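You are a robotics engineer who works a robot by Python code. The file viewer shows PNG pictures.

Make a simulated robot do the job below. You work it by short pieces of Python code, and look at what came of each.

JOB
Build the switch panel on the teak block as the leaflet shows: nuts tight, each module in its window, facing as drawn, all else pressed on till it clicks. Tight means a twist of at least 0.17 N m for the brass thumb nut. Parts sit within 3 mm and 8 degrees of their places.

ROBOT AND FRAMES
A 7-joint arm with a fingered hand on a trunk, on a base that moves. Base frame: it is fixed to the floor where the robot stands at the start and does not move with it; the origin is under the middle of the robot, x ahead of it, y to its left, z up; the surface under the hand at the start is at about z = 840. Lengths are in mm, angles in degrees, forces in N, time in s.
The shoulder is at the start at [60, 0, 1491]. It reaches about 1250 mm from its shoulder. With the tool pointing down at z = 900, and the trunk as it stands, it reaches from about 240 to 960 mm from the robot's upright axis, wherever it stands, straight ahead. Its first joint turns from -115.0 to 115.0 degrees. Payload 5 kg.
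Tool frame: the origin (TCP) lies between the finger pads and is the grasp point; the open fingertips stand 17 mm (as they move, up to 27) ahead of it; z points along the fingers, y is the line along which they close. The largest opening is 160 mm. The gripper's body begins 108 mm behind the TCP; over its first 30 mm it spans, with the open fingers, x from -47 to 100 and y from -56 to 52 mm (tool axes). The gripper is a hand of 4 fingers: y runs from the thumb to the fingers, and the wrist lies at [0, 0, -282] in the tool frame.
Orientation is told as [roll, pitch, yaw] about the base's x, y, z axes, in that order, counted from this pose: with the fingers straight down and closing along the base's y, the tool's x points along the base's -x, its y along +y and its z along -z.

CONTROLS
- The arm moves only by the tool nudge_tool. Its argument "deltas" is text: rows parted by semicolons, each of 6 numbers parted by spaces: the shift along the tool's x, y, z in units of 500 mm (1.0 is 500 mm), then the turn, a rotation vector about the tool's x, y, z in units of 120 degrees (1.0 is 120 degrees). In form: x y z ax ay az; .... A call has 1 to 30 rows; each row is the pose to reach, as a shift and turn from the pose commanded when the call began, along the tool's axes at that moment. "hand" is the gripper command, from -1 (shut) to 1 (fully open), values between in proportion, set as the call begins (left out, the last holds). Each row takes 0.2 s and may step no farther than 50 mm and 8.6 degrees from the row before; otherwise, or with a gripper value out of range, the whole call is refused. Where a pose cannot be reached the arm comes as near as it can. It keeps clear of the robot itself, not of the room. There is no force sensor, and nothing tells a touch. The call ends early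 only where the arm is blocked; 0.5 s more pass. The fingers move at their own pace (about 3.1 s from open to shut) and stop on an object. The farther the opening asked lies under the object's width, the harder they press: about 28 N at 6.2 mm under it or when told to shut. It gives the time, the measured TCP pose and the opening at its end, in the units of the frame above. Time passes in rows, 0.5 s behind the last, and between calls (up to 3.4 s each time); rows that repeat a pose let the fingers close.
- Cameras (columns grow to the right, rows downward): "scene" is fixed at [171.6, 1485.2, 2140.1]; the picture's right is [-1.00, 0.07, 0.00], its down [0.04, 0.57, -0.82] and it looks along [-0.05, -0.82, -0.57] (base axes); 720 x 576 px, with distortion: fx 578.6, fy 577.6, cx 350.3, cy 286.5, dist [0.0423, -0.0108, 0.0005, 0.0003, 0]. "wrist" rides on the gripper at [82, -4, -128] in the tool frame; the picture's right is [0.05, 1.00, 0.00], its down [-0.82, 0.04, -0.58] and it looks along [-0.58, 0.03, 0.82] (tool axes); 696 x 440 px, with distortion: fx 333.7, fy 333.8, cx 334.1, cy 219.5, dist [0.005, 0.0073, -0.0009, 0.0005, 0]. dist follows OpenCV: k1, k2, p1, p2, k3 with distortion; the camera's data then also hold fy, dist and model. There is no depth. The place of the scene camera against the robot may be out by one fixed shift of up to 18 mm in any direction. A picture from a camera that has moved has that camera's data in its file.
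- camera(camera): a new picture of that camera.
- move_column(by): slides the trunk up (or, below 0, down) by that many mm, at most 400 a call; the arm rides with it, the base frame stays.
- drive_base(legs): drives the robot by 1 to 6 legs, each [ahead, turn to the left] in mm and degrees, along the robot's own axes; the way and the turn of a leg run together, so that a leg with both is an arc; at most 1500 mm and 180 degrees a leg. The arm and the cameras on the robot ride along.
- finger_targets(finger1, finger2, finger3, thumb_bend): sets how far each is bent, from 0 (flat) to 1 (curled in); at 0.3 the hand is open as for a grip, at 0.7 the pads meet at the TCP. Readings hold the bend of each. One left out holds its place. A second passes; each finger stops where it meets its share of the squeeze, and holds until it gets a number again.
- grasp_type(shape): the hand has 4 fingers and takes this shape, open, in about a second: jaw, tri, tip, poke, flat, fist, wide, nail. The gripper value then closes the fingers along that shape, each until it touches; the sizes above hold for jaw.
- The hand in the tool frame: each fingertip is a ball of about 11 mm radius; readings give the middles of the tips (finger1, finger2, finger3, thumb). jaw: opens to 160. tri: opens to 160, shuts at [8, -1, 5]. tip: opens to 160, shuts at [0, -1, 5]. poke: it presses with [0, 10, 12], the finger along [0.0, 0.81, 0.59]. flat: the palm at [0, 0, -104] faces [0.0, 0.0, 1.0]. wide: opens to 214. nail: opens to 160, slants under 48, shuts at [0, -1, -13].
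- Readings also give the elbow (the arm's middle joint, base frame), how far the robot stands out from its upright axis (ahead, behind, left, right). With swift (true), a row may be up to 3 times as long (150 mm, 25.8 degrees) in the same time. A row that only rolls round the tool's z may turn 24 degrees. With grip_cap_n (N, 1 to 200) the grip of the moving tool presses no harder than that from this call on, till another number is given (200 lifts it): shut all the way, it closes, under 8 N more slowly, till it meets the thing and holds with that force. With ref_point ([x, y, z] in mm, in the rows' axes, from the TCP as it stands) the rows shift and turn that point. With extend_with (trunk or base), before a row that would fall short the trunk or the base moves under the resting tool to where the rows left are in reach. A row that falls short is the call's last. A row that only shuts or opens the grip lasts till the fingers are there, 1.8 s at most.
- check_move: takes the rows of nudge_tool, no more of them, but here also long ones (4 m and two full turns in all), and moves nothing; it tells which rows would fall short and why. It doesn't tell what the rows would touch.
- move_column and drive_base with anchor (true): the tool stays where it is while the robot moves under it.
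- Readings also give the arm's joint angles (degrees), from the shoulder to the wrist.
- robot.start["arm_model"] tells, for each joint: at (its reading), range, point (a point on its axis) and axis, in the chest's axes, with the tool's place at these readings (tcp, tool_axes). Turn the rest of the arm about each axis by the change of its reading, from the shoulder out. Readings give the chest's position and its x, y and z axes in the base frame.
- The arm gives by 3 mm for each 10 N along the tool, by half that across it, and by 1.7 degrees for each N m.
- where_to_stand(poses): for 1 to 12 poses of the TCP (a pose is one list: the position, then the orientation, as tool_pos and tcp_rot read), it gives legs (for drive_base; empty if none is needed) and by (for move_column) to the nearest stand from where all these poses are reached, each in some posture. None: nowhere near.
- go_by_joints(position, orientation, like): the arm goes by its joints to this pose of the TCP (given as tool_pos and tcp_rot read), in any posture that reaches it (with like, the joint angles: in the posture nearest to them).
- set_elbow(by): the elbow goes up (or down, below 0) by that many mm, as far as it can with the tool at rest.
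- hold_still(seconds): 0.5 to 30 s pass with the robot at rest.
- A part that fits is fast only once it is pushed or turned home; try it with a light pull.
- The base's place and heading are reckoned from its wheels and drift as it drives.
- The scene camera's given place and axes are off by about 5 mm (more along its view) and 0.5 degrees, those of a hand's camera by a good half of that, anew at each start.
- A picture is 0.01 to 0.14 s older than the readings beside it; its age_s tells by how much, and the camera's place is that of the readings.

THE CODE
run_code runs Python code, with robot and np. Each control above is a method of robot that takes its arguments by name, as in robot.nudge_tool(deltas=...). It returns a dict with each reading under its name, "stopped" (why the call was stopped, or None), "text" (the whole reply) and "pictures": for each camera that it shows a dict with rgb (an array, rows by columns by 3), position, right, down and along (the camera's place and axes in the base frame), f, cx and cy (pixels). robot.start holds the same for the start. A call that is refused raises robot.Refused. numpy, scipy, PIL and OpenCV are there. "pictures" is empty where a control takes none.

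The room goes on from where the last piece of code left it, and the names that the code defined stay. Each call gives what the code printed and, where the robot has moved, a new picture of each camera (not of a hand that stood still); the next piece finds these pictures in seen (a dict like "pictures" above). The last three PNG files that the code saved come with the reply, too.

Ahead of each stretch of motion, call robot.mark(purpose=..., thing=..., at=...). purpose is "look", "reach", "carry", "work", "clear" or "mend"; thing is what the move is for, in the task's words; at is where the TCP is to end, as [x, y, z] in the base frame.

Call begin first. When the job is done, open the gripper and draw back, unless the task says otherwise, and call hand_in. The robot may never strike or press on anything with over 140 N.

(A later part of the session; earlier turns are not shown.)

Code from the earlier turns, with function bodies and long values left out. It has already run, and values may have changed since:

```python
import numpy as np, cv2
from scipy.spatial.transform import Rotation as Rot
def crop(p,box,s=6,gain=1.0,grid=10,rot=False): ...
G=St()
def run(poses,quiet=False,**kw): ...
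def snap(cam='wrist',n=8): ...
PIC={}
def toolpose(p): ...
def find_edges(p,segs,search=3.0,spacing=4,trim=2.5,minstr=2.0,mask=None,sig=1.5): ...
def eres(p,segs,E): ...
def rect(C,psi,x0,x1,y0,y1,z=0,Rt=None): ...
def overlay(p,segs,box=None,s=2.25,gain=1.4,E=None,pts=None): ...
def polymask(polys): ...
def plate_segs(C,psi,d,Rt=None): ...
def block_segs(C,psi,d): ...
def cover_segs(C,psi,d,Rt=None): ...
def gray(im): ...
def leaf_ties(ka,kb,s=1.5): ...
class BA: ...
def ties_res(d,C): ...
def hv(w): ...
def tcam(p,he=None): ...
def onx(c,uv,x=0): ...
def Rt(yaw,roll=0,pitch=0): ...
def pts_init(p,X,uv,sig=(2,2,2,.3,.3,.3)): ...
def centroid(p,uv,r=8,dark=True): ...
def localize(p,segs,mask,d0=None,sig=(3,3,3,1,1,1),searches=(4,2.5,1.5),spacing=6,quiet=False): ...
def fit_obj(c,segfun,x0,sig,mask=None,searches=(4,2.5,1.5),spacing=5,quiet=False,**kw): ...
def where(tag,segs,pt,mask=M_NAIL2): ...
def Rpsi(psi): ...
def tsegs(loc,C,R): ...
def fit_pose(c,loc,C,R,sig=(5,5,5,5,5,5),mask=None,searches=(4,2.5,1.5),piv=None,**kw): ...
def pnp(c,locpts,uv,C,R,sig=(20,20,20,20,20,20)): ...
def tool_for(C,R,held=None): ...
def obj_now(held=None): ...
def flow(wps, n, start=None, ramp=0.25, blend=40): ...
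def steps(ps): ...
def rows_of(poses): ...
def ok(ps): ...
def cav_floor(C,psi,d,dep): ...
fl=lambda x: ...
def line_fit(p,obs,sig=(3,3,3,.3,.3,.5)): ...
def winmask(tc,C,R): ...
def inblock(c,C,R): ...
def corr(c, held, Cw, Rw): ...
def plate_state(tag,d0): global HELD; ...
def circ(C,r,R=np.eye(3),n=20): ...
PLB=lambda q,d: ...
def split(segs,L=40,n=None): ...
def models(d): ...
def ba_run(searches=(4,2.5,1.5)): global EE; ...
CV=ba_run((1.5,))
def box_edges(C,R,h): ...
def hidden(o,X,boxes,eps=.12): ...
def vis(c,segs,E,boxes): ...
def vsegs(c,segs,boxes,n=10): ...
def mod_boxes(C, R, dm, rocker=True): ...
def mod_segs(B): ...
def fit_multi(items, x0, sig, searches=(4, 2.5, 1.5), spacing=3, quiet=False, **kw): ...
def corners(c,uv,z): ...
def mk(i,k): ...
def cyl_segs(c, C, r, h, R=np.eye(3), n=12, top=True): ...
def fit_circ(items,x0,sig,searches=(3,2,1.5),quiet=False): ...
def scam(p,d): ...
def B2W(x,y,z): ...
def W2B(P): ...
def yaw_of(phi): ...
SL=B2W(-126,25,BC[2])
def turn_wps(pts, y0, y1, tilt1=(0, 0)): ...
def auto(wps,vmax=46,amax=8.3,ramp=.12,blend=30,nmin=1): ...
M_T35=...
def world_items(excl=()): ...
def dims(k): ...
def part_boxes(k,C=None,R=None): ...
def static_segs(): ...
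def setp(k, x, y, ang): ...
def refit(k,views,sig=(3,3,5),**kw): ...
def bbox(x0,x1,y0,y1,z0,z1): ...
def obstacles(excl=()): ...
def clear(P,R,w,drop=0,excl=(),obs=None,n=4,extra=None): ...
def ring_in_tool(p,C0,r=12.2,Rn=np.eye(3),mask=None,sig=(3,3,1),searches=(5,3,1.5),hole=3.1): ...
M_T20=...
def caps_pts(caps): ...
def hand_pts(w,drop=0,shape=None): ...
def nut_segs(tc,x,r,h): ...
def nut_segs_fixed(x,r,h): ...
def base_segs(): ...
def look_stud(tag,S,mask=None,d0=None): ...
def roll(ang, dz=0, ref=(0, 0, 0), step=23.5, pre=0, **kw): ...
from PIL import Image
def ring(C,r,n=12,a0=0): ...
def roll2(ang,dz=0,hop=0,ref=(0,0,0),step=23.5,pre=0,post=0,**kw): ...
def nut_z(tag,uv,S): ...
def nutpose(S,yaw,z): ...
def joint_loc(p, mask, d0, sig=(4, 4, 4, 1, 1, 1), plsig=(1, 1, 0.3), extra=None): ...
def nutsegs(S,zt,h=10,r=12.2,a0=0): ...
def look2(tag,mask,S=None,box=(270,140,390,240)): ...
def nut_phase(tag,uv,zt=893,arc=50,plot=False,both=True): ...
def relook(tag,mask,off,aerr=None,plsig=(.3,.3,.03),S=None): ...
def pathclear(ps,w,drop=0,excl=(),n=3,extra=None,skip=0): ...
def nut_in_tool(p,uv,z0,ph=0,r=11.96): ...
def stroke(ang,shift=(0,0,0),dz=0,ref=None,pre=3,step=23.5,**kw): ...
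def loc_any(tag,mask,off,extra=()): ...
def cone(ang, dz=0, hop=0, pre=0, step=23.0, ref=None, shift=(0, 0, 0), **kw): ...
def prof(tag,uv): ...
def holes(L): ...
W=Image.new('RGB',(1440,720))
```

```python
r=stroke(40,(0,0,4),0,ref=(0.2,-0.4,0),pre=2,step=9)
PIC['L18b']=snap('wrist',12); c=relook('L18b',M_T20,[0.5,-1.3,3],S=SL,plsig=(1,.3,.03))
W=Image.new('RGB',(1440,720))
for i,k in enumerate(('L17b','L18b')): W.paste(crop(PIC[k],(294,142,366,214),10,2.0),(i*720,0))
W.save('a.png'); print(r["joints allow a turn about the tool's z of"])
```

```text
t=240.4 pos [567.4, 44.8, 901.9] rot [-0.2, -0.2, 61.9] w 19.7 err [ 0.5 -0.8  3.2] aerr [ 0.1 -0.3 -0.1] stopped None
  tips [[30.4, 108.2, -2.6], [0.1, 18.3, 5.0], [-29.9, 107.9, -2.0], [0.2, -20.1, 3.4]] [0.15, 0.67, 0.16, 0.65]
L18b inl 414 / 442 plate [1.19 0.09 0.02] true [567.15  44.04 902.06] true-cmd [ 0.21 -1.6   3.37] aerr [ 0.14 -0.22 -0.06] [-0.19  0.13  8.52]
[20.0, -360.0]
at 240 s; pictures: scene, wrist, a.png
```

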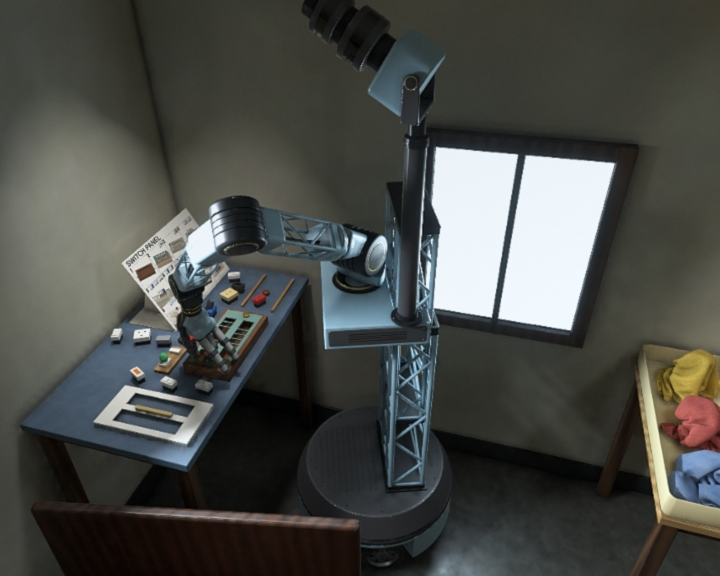

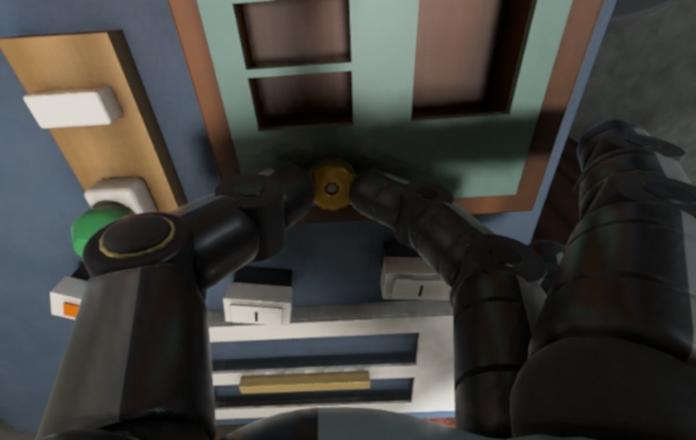

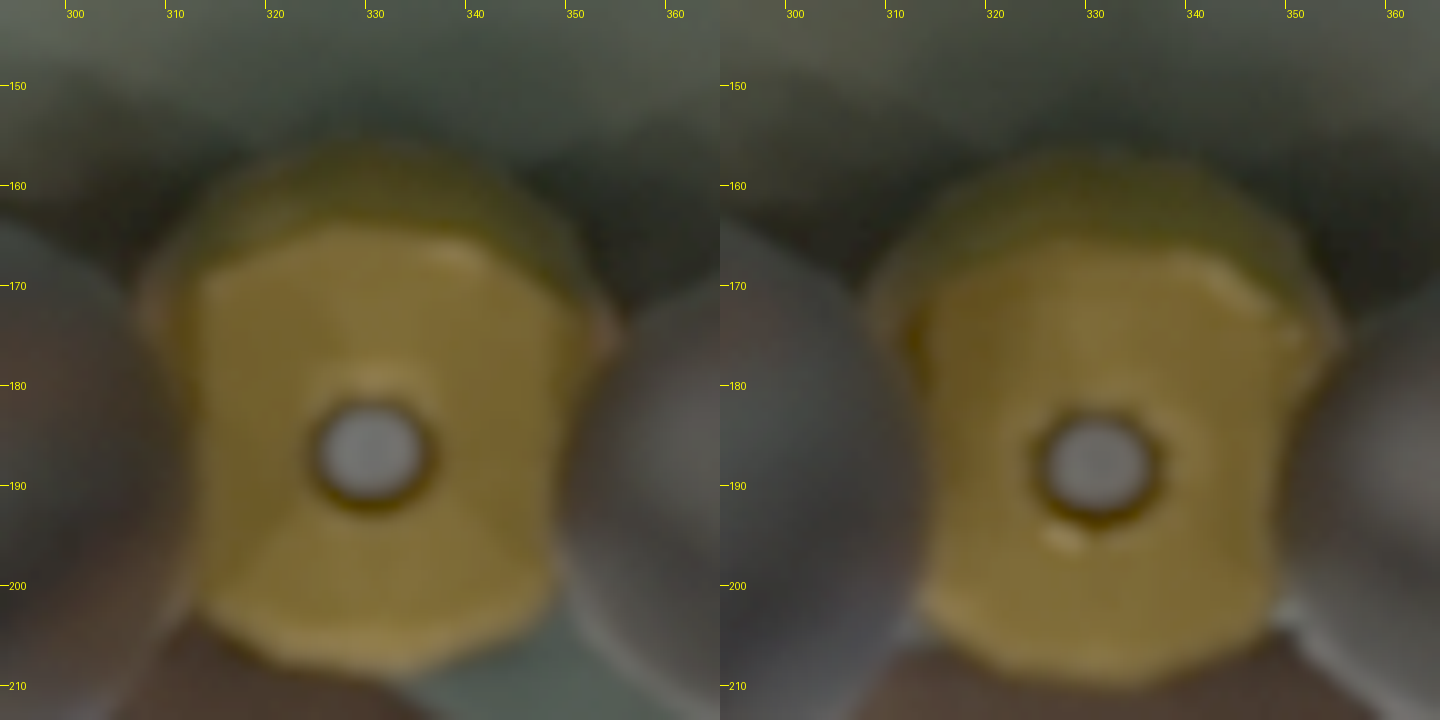

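```python
r=stroke(-165,(0,0,-5.5),0,ref=(0.2,-0.4,0),pre=2,hand=hv(33))
PIC['L19b']=snap('wrist',12); c=relook('L19b',M_T35,[-.7,-.6,-.4],S=SL,plsig=(1,.3,.03))
x=nut_in_tool(PIC['L19b'],(332,185),10.5)
P1=G.P+G.R@[np.clip(x[0]-.6,-1.5,1.5),np.clip(x[1]+.5,-1.5,1.5),0]-[0,0,1]
run([(P1,G.R),(P1-[0,0,1.5],G.R),(P1-[0,0,3.5],G.R),(P1-[0,0,5],G.R)],hand=-1,grip_cap_n=20); print(G.last['fingertips'])
PIC['L20b']=snap('wrist',12); c=relook('L20b',M_T20,[-.6,-.9,3],S=SL,plsig=(1,.3,.03))
r=roll2(42,0,0,(0.5,-0.5,0),step=10)
PIC['L21b']=snap('wrist',12); c=relook('L21b',M_T20,[-.2,-.7,3],S=SL,plsig=(1,.3,.03))
W=Image.new('RGB',(1500,500))
for i,k in enumerate(('L19b','L20b','L21b')): W.paste(crop(PIC[k],(300,152,362,214),8,2.0),(i*500,0))
W.save('a.png')
```

```text
t=242.9 pos [568.8, 44.3, 904.5] rot [0.1, 0.4, -133.1] w 33.9 err [ 1.4 -0.6  0.3] aerr [ 0.2 -0.3 -0.1] stopped None
  tips [[29.9, 123.1, -13.0], [0.1, 27.0, 5.3], [-30.0, 119.2, -9.5], [-0.3, -29.6, 4.3]] [0.02, 0.62, 0.05, 0.62]
L19b inl 562 / 726 plate [ 2.08  0.01 -0.03] true [567.04  43.21 903.49] true-cmd [-0.32 -1.65 -0.71] aerr [ 0.2  -0.45 -0.09] [ 0.8  -0.69  9.94]
nut top in tool [1.84 1.15 9.28 5.05] med 0.25
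t=244.2 pos [569.9, 45.0, 901.8] rot [-0.3, 0.2, -133.0] w 19.9 err [0.6 0.3 3.6] aerr [0.4 0.1 0. ] stopped None
[[30.1, 114.2, -5.6], [-0.3, 16.8, 5.3], [-29.6, 112.7, -5.3], [-0.2, -21.9, 3.8]]
L20b inl 510 / 662 plate [ 2.05  0.03 -0.02] true [568.79  43.9  902.06] true-cmd [-0.51 -0.84  3.86] aerr [ 0.36 -0.14 -0.03] [-0.87 -1.44  8.51]
t=245.7 pos [570.7, 43.6, 901.1] rot [-0.1, 0.2, -175.1] w 20.7 err [ 1.9 -1.3  2.9] aerr [ 0.1 -0.2 -0.1] stopped None
  tips [[29.7, 113.2, -6.0], [0.3, 17.1, 5.4], [-29.6, 112.7, -5.3], [-0.2, -21.9, 3.8]] j [-37.0, 45.1, -37.9, 125.5, 60.3, 30.2, 36.6] [150.0, -320.0]
L21b inl 389 / 465 plate [ 1.98 -0.09  0.04] true [569.06  42.95 901.34] true-cmd [ 0.24 -1.96  3.15] aerr [ 0.04  0.01 -0.04] [-1.78 -1.5   7.8 ]
at 246 s; pictures: scene, wrist, a.png
```

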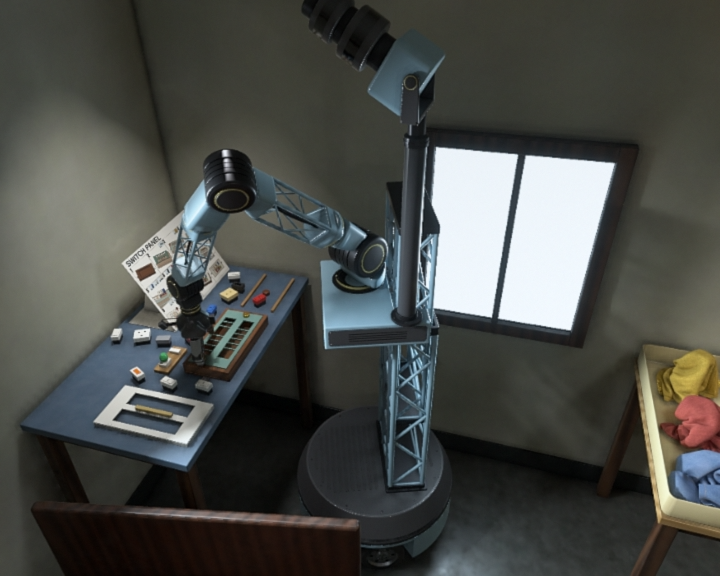

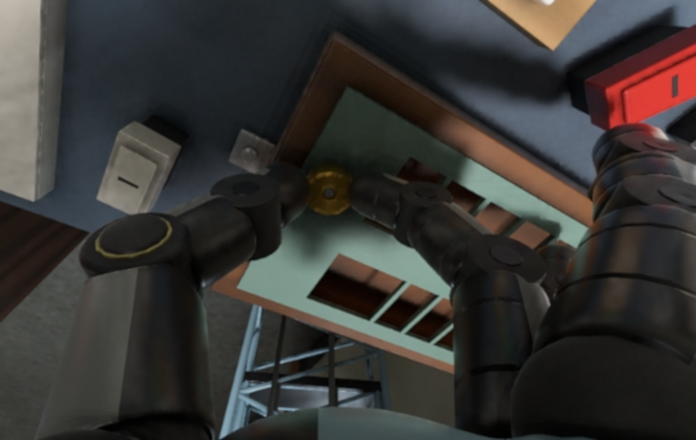

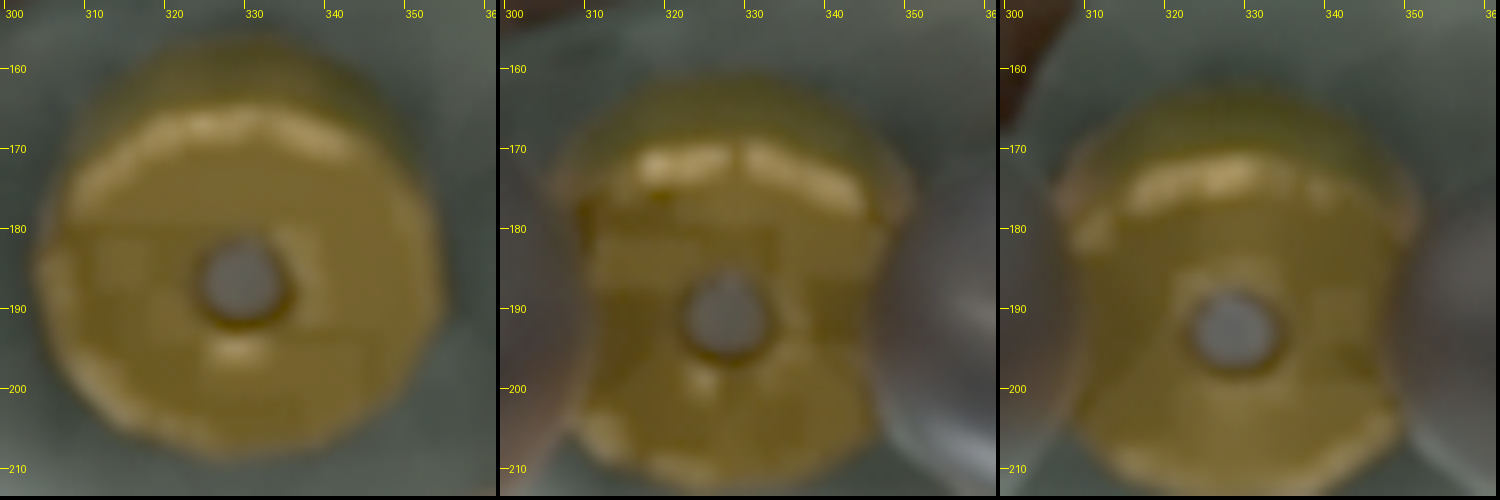

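```python
r=stroke(44,(-0.6,0,0),0,ref=(-1.0,-1.2,0),pre=0,step=10)
PIC['L22b']=snap('wrist',12); c=relook('L22b',M_T20,[0,-1.7,3],S=SL,plsig=(1,.3,.03))
W=Image.new('RGB',(1440,720))
for i,k in enumerate(('L21b','L22b')): W.paste(crop(PIC[k],(294,150,366,222),10,2.0),(i*720,0))
W.save('a.png')
```

```text
t=247.1 pos [568.7, 42.2, 901.0] rot [-0.2, 0.5, 141.0] w 20.1 err [ 1.6 -2.2  2.8] aerr [-0.2 -0.5  0. ] stopped None
  tips [[29.8, 108.9, -3.5], [0.3, 17.1, 5.4], [-30.6, 109.4, -3.4], [-0.2, -21.9, 3.8]] [0.15, 0.67, 0.15, 0.65]
L22b inl 531 / 601 plate [1.64 0.13 0.06] true [568.58  41.95 901.44] true-cmd [ 1.44 -2.45  3.25] aerr [-0.03 -0.24  0.22] [-2.61 -0.92  7.89]
at 247 s; pictures: scene, wrist, a.png
```

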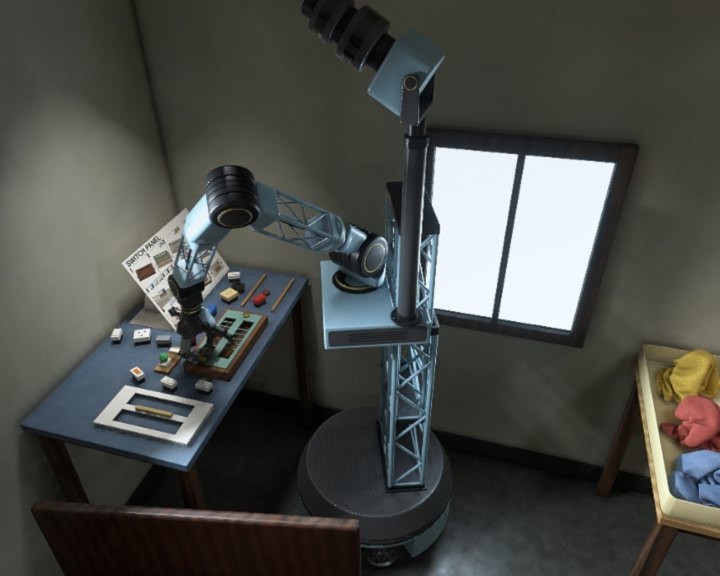

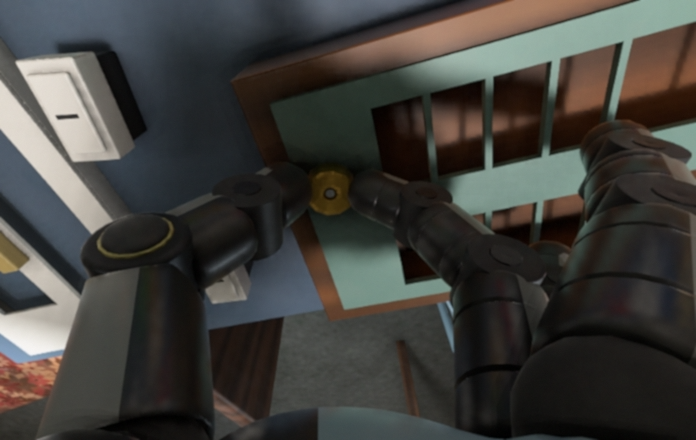

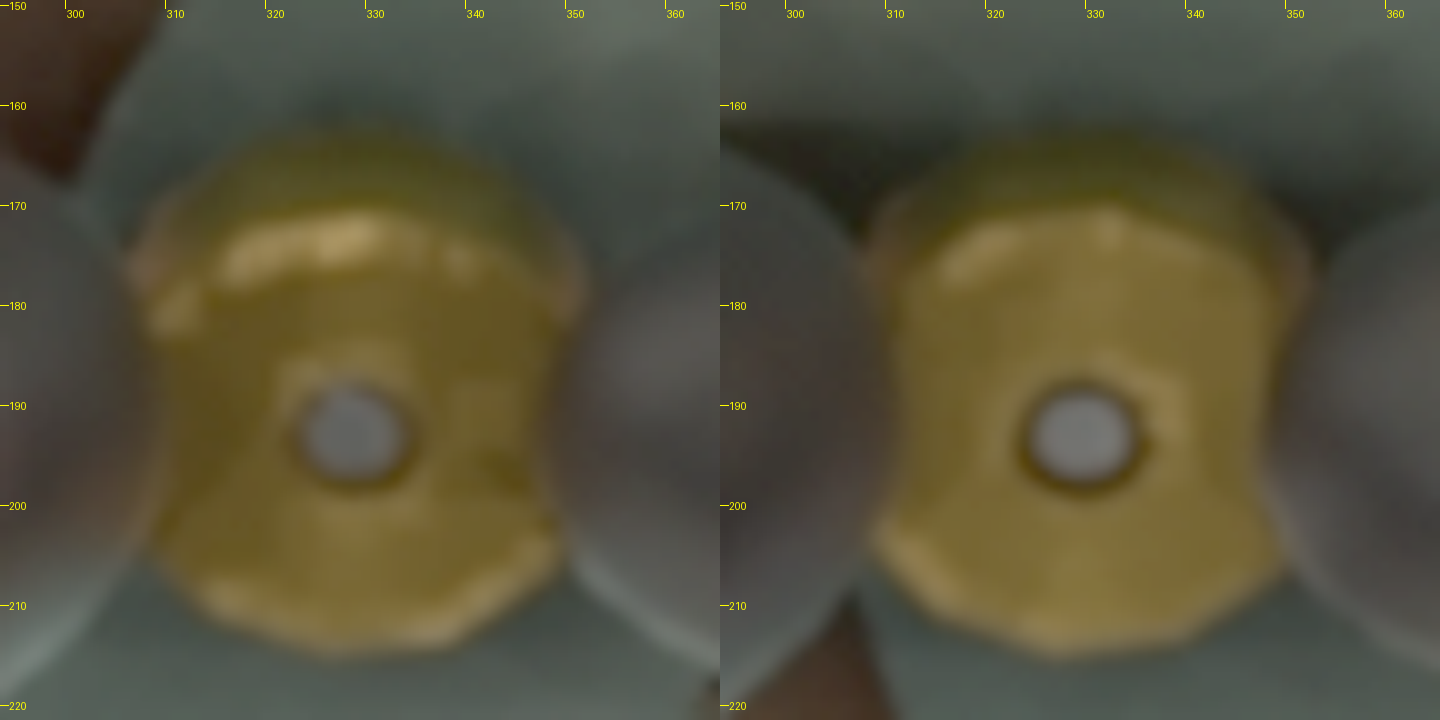

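```python
r=stroke(34,(-0.5,0,-3),0,ref=(-1.5,-1.0,0),pre=1,step=9)
PIC['L23b']=snap('wrist',12); c=relook('L23b',M_T20,[1,-2,1],S=SL,plsig=(1,.3,.03))
W=Image.new('RGB',(1440,720))
for i,k in enumerate(('L22b','L23b')): W.paste(crop(PIC[k],(294,150,366,222),10,2.0),(i*720,0))
W.save('a.png')
```

```text
t=248.6 pos [568.3, 43.2, 901.4] rot [-0.3, 0.2, 107.0] w 19.8 err [ 2.6 -1.5  0.2] aerr [-0.1 -0.3  0. ] stopped None
  tips [[29.8, 108.9, -3.5], [0.8, 18.7, 6.1], [-30.0, 108.7, -4.3], [0.0, -20.5, 3.3]] [0.15, 0.67, 0.16, 0.65]
L23b inl 494 / 570 plate [1.36 0.29 0.03] true [567.17  41.67 902.2 ] true-cmd [ 1.47 -3.03  1.01] aerr [ 0.01 -0.11  0.05] [-2.51 -0.74  8.65]
at 249 s; pictures: scene, wrist, a.png
```

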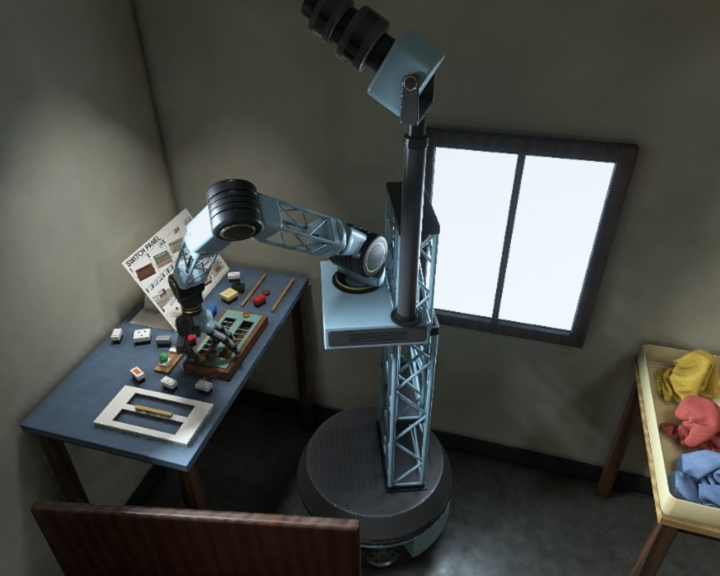

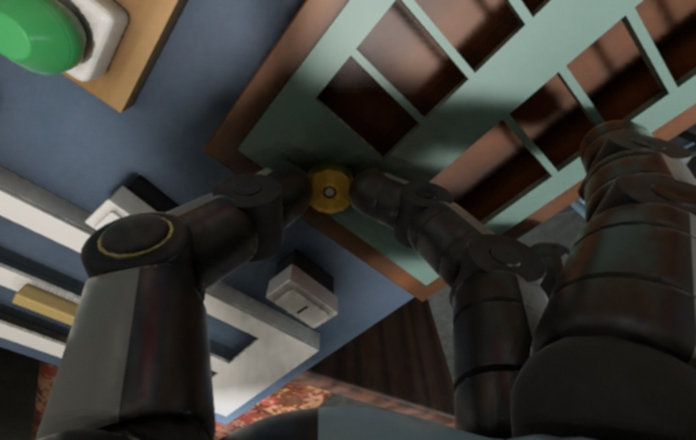

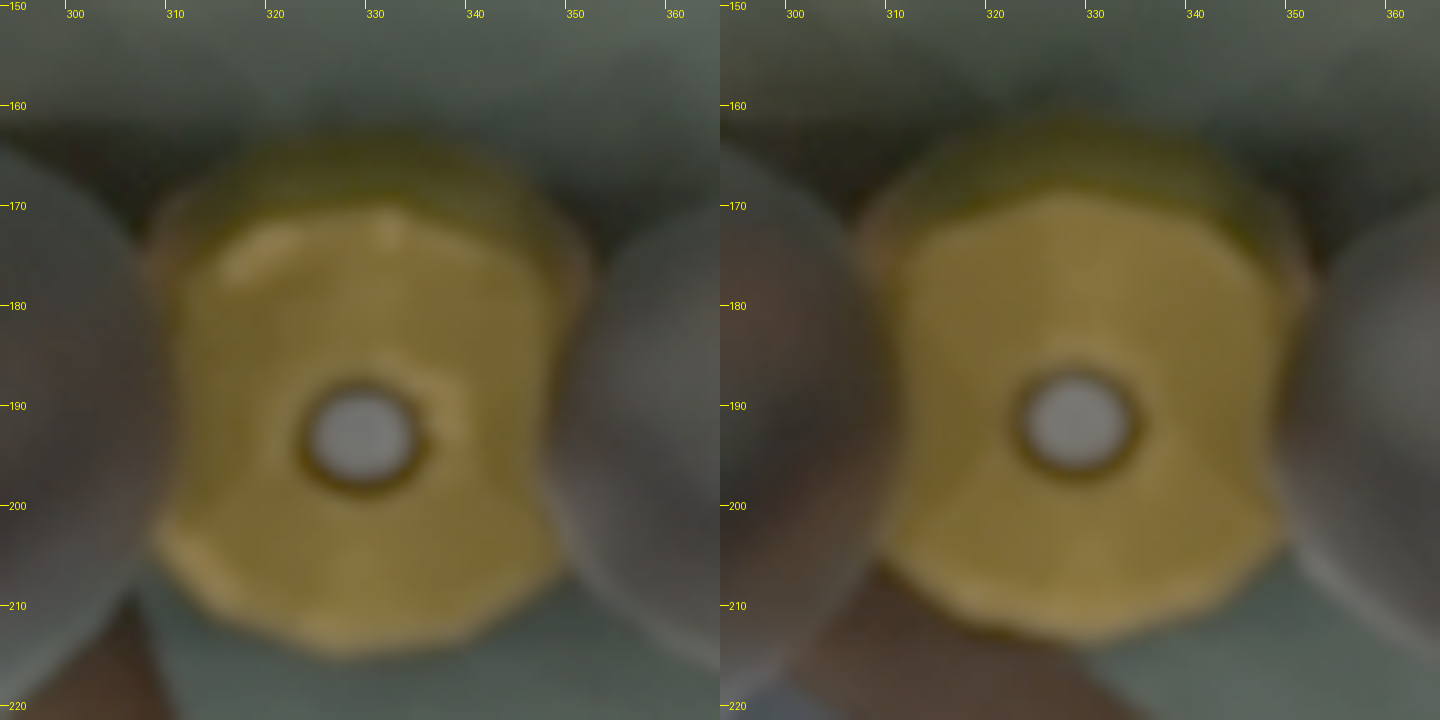

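```python
r=stroke(36,(0,0,4),0,ref=(-1.5,-0.8,0),pre=2,step=7,hand=-1,grip_cap_n=24)
PIC['L24b']=snap('wrist',12); c=relook('L24b',M_T20,[1,-2.5,4],S=SL,plsig=(1,.3,.03))
W=Image.new('RGB',(1440,720))
for i,k in enumerate(('L23b','L24b')): W.paste(crop(PIC[k],(294,150,366,222),10,2.0),(i*720,0))
W.save('a.png')
```

```text
t=250.7 pos [567.8, 43.9, 901.6] rot [-0.2, 0.0, 71.3] w 20.1 err [ 3.  -1.3  4.4] aerr [-0.1 -0.2  0.3] stopped None
  tips [[30.4, 111.1, -4.2], [0.1, 16.8, 4.6], [-29.7, 110.5, -4.2], [0.0, -20.5, 3.3]] [0.14, 0.67, 0.14, 0.65]
L24b inl 455 / 487 plate [ 1.39 -0.04  0.02] true [565.97  43.29 902.1 ] true-cmd [ 1.18 -1.93  4.91] aerr [ 0.03 -0.38  0.28] [-1.31 -0.75  8.56]
at 251 s; pictures: scene, wrist, a.png
```

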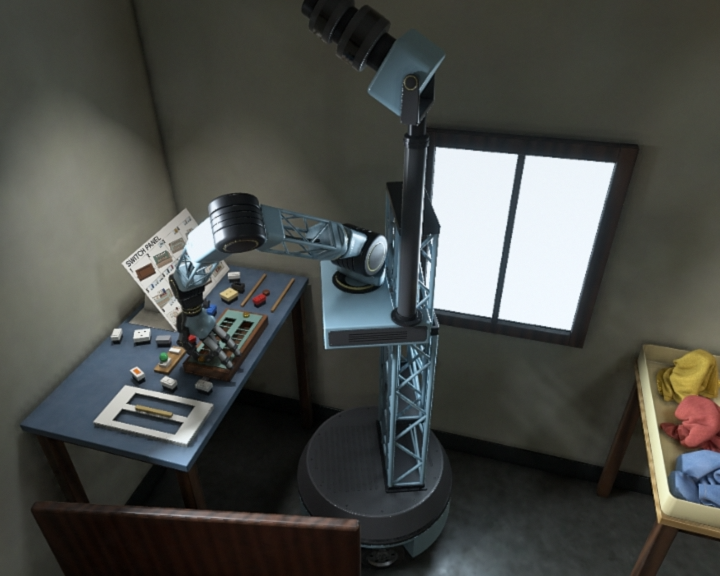

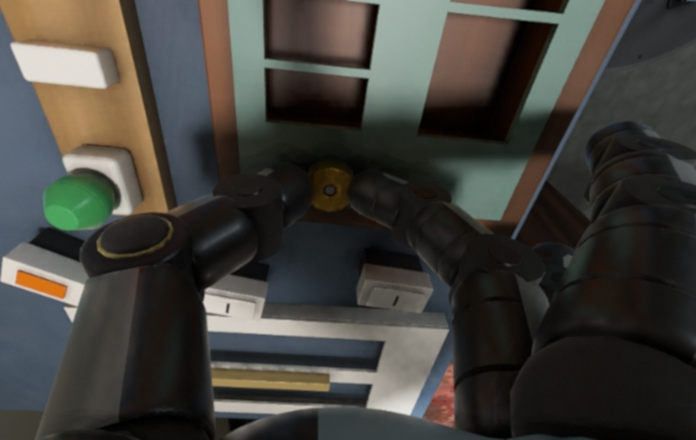

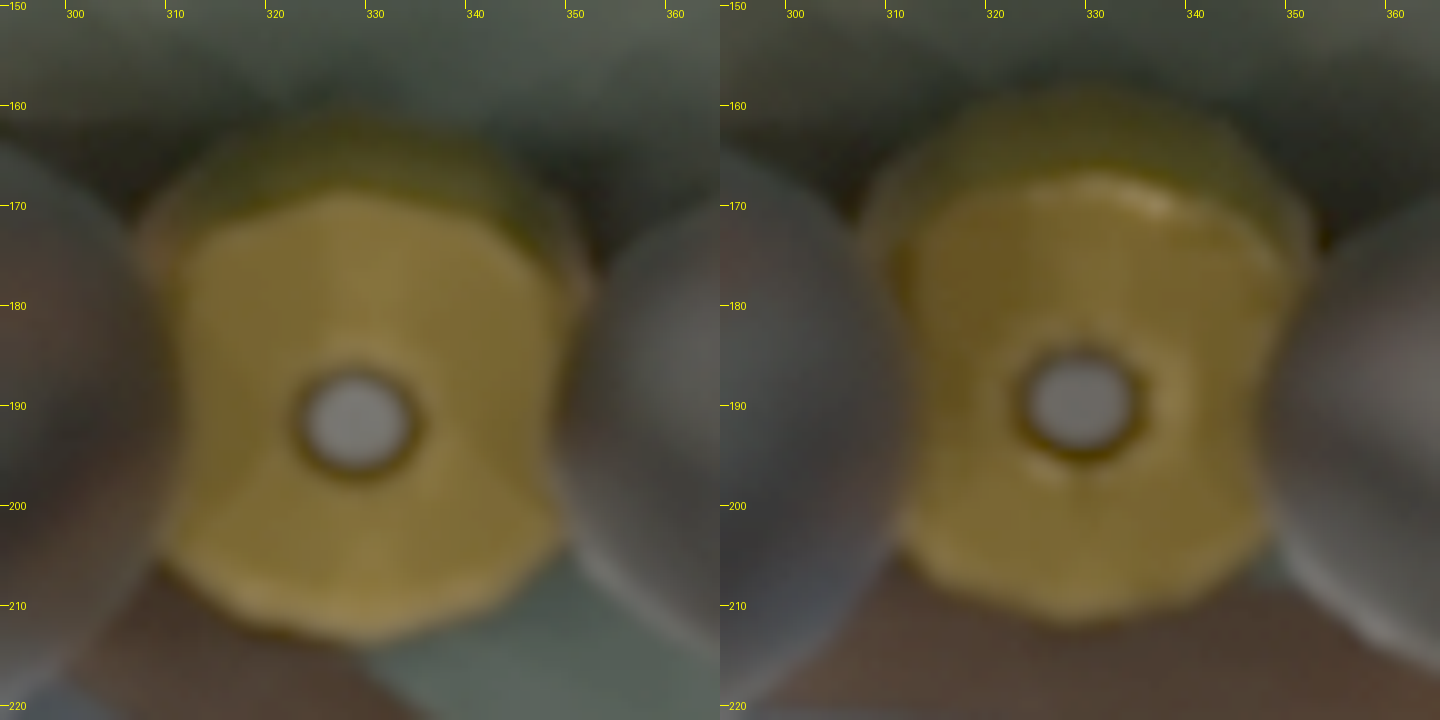

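```python
Pt,Rtool=CV['L24b']['T']
r=stroke(-60,(0,0,-9.5),0,ref=(-0.3,-0.3,0),pre=2,step=20,hand=hv(28))
PIC['L25b']=snap('wrist',12); c=relook('L25b',M_T35,[0.5,-1.2,-.4],S=SL,plsig=(1,.3,.03))
crop(PIC['L25b'],(280,145,380,225),10,1.8).save('a.png')
```

```text
t=252.4 pos [565.8, 44.6, 903.9] rot [-0.1, 0.1, 131.1] w 27.1 err [ 0.7 -0.4 -2.8] aerr [-0.  -0.1  0.1] stopped None
  tips [[29.7, 123.3, -12.4], [0.1, 24.1, 6.5], [-30.6, 124.4, -14.6], [-0.3, -26.7, 4.4]] [0.02, 0.63, 0.02, 0.63]
L25b inl 411 / 525 plate [-1.7  -0.07  0.06] true [565.61  44.49 905.75] true-cmd [ 0.48 -0.49 -0.95] aerr [0.06 0.   0.03] [ 1.18 -1.03 12.2 ]
at 252 s; pictures: scene, wrist, a.png
```

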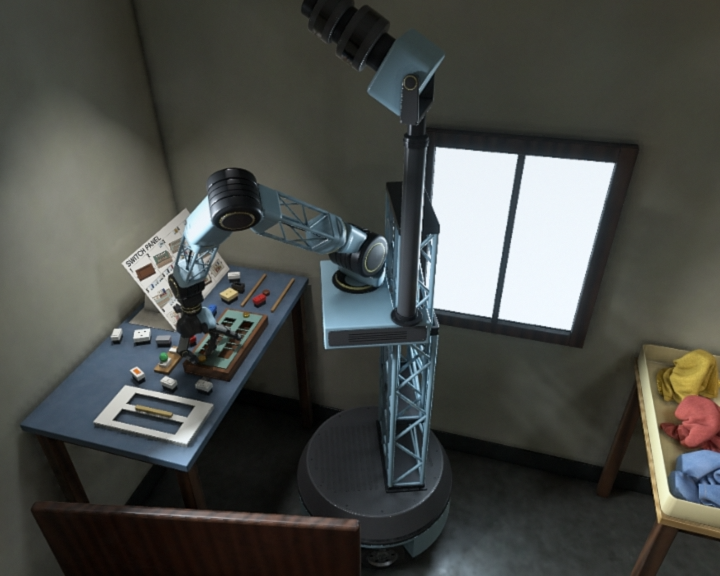

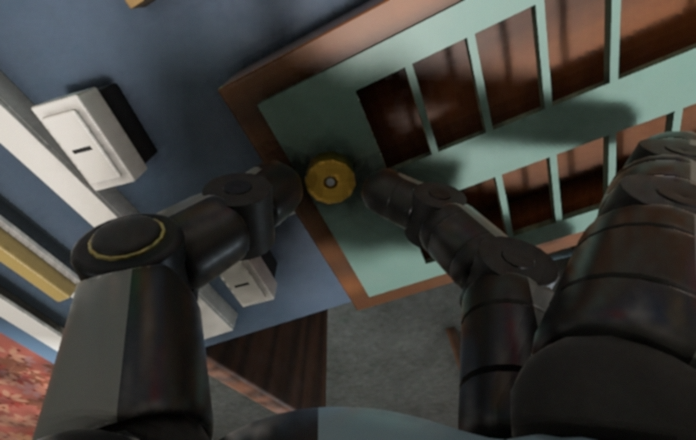

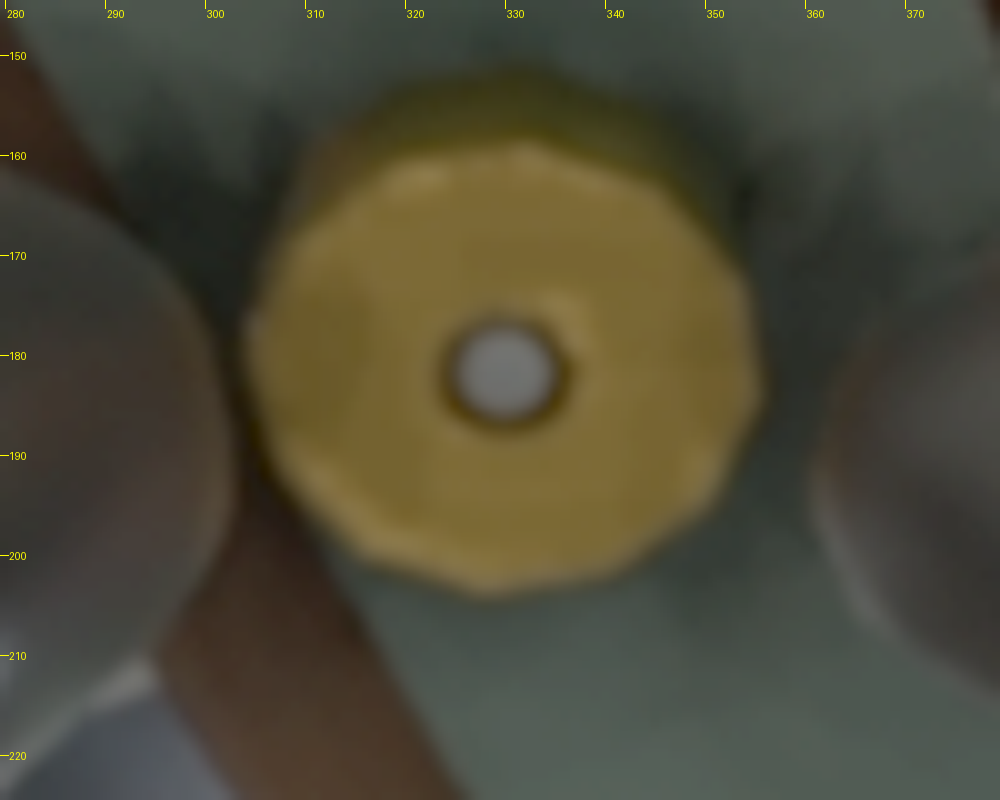

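```python
P1=G.P+G.R@[1.0,0.3,0]
run([(P1,G.R)]*3+[(P1-[0,0,z],G.R) for z in(2,4.5,7)],hand=-1,grip_cap_n=20); print(G.last['fingertips'])
PIC['L26b']=snap('wrist',12); c=relook('L26b',M_T20,[.5,-1.2,6],S=SL,plsig=(1,.3,.03))
crop(PIC['L26b'],(294,142,366,214),10,2.0).save('a.png')
```

```text
t=254.0 pos [567.1, 43.6, 904.2] rot [-0.4, 0.2, 130.7] w 13.6 err [ 1.5 -0.4  4.5] aerr [ 0.1 -0.4 -0.3] stopped None
[[29.7, 117.6, -10.0], [0.4, 16.6, 5.6], [-29.8, 116.0, -8.0], [-0.3, -20.4, 4.0]]
L26b inl 359 / 444 plate [-1.79 -0.06  0.06] true [566.66  43.43 904.13] true-cmd [ 1.1  -0.6   4.44] aerr [ 0.05 -0.15 -0.3 ] [-0.34 -0.91 10.58]
at 254 s; pictures: scene, wrist, a.png
```

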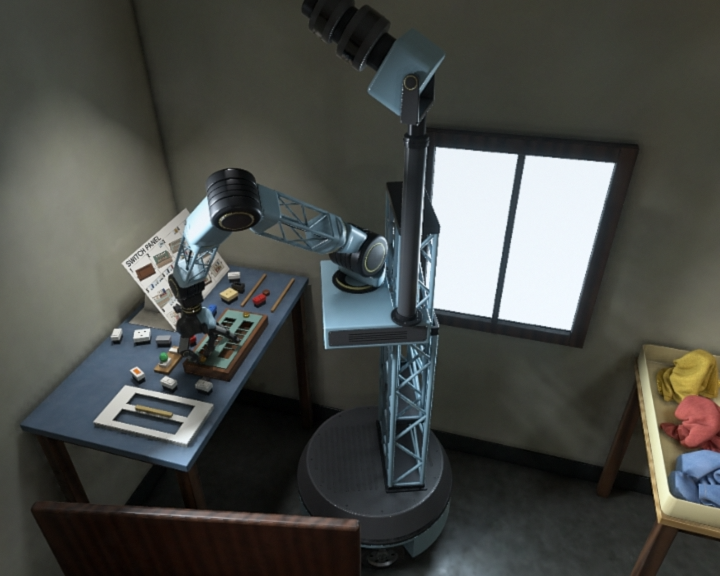

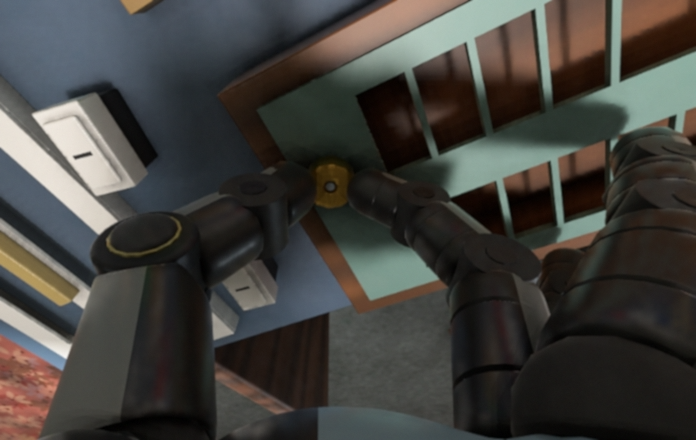

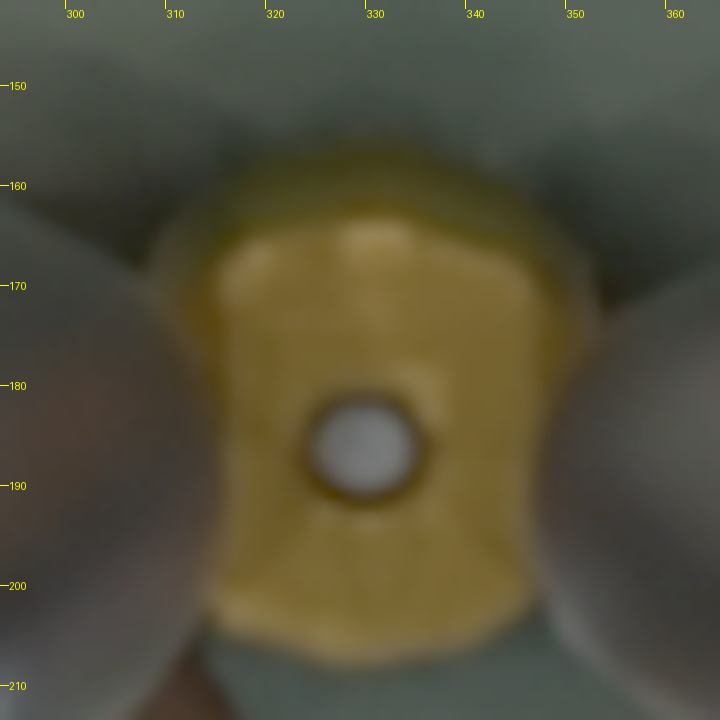

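```python
r=roll2(24,1.5,0,(0.2,-0.4,0),step=6)
PIC['L27b']=snap('wrist',12)
def relook2(tag,mask,off,S=None):
    p=PIC[tag]; d0=np.r_[p['cmd'][0]-toolpose(p)[0]+off,0,0,0]; best=None
    for dd in ([0,0,0],[1,0,0],[-1,0,0],[0,1,0],[0,-1,0]):
        c=localize(p,base_segs(),mask,d0=d0+np.r_[dd,0,0,0],sig=(4,4,4,1,1,1),searches=(3,2,1.5),spacing=4,quiet=True)
        sc=(np.abs(eres(c,base_segs(),c['E']))<.4).sum()
        if best is None or sc>best[0]: best=(sc,c)
    c=CV[tag]=best[1]; P,R=c['T']
    print(tag,'inl',best[0],'/',len(c['E']),'true',P,'true-cmd',P-p['cmd'][0],'aerr',Rot.from_matrix(R@p['cmd'][1].T).as_rotvec(degrees=True),'' if S is None else R.T@(S+[0,0,14]-P)); return c
c=relook('L27b',M_T20,[1,-1,6],S=SL,plsig=(1,.3,.03))
W=Image.new('RGB',(1440,720))
for i,k in enumerate(('L26b','L27b')): W.paste(crop(PIC[k],(294,145,366,217),10,2.0),(i*720,0))
W.save('a.png')
overlay(c,c['S'],None,2,1.6,E=c['E']).save('b.png')
```

```text
t=255.5 pos [566.6, 44.2, 904.0] rot [-0.5, -0.1, 106.9] w 14.8 err [ 1.  -0.   5.8] aerr [ 0.2 -0.4 -0.1] stopped None
  tips [[29.8, 115.3, -7.6], [0.4, 16.6, 5.6], [-29.8, 116.0, -6.8], [-0.3, -20.4, 4.0]] j [-46.5, 51.4, -50.1, 126.2, 71.5, 39.4, 106.4] [70.0, -360.0]
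L27b inl 490 / 566 plate [1.39 0.3  0.03] true [567.23  43.14 903.28] true-cmd [ 1.67 -1.08  5.09] aerr [ 0.36 -0.28 -0.14] [-1.08 -0.2   9.74]
at 255 s; pictures: scene, wrist, a.png, b.png
```

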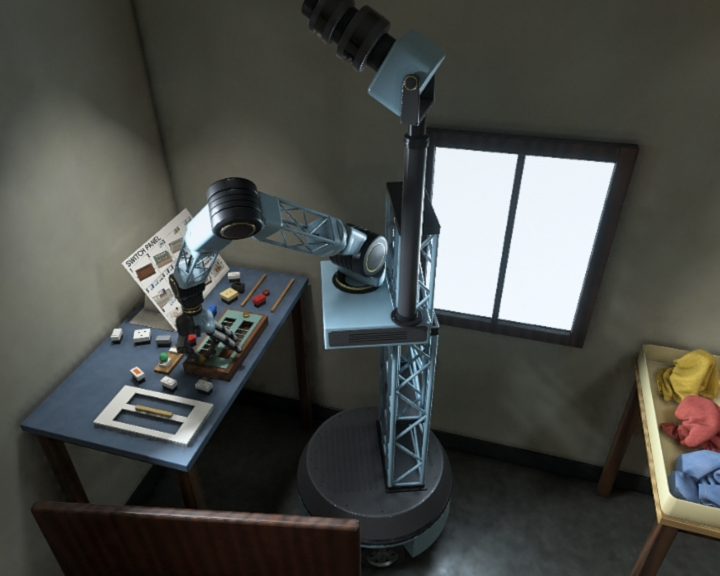

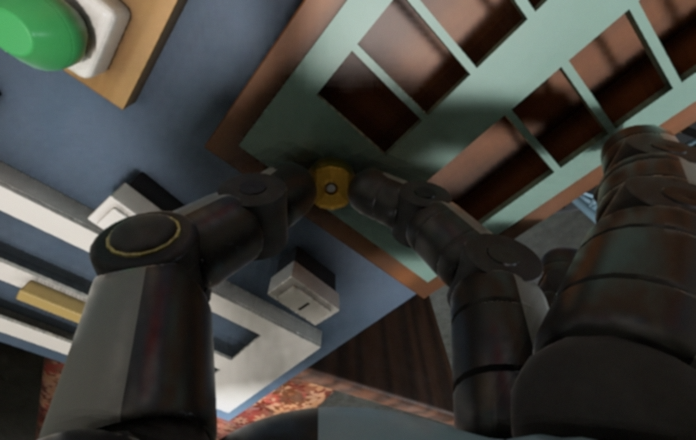

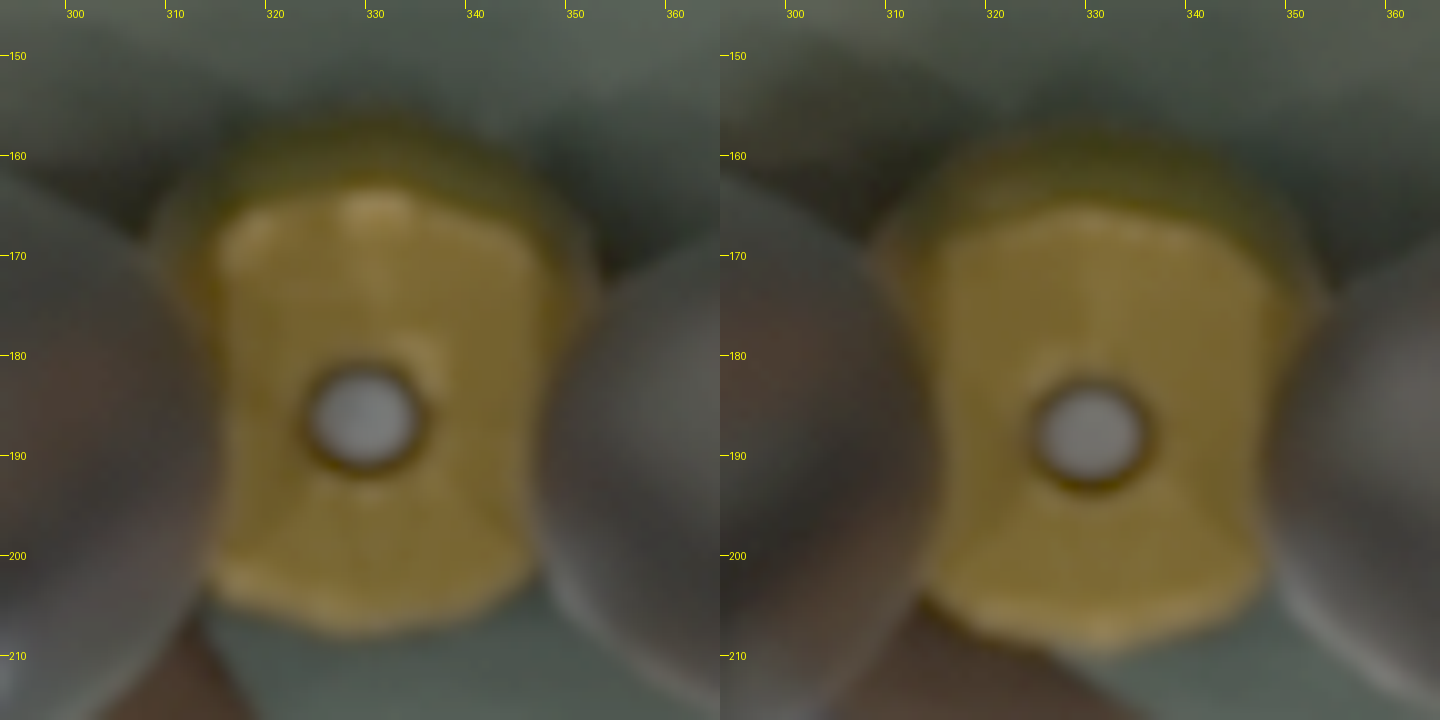

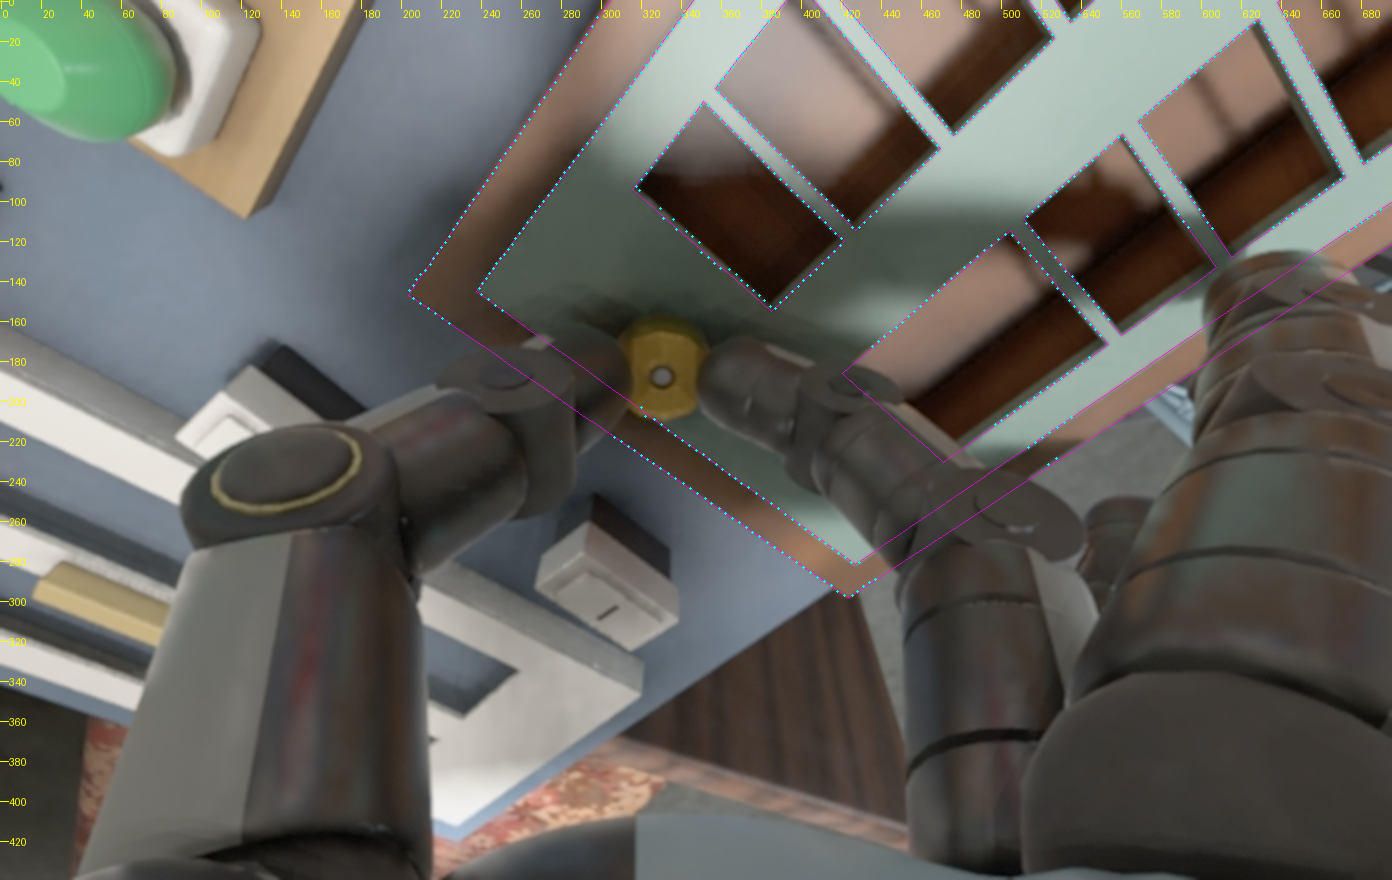

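```python
r=roll2(22,1.5,0,(-0.2,-0.3,0),step=6)
PIC['L28b']=snap('wrist',12)
c=relook('L28b',M_T20,[1.5,-1,6],S=SL,plsig=(1,.3,.03))
W=Image.new('RGB',(1440,720))
for i,k in enumerate(('L27b','L28b')): W.paste(crop(PIC[k],(294,145,366,217),10,2.0),(i*720,0))
W.save('a.png')
```

```text
t=256.7 pos [567.0, 44.5, 903.6] rot [-0.4, -0.2, 85.3] w 15.5 err [1.5 0.2 6.9] aerr [ 0.2 -0.4  0.3] stopped None
  tips [[29.8, 115.3, -7.6], [-0.6, 19.1, 6.5], [-29.8, 116.0, -6.8], [-0.3, -20.4, 4.0]] j [-48.5, 53.4, -52.7, 126.2, 73.7, 41.6, 126.8] [50.0, -360.0]
L28b inl 448 / 494 plate [ 1.33 -0.09  0.01] true [567.34  43.36 903.09] true-cmd [ 1.86 -0.96  6.4 ] aerr [ 0.1  -0.6   0.28] [-0.89  0.35  9.54]
at 257 s; pictures: scene, wrist, a.png
```

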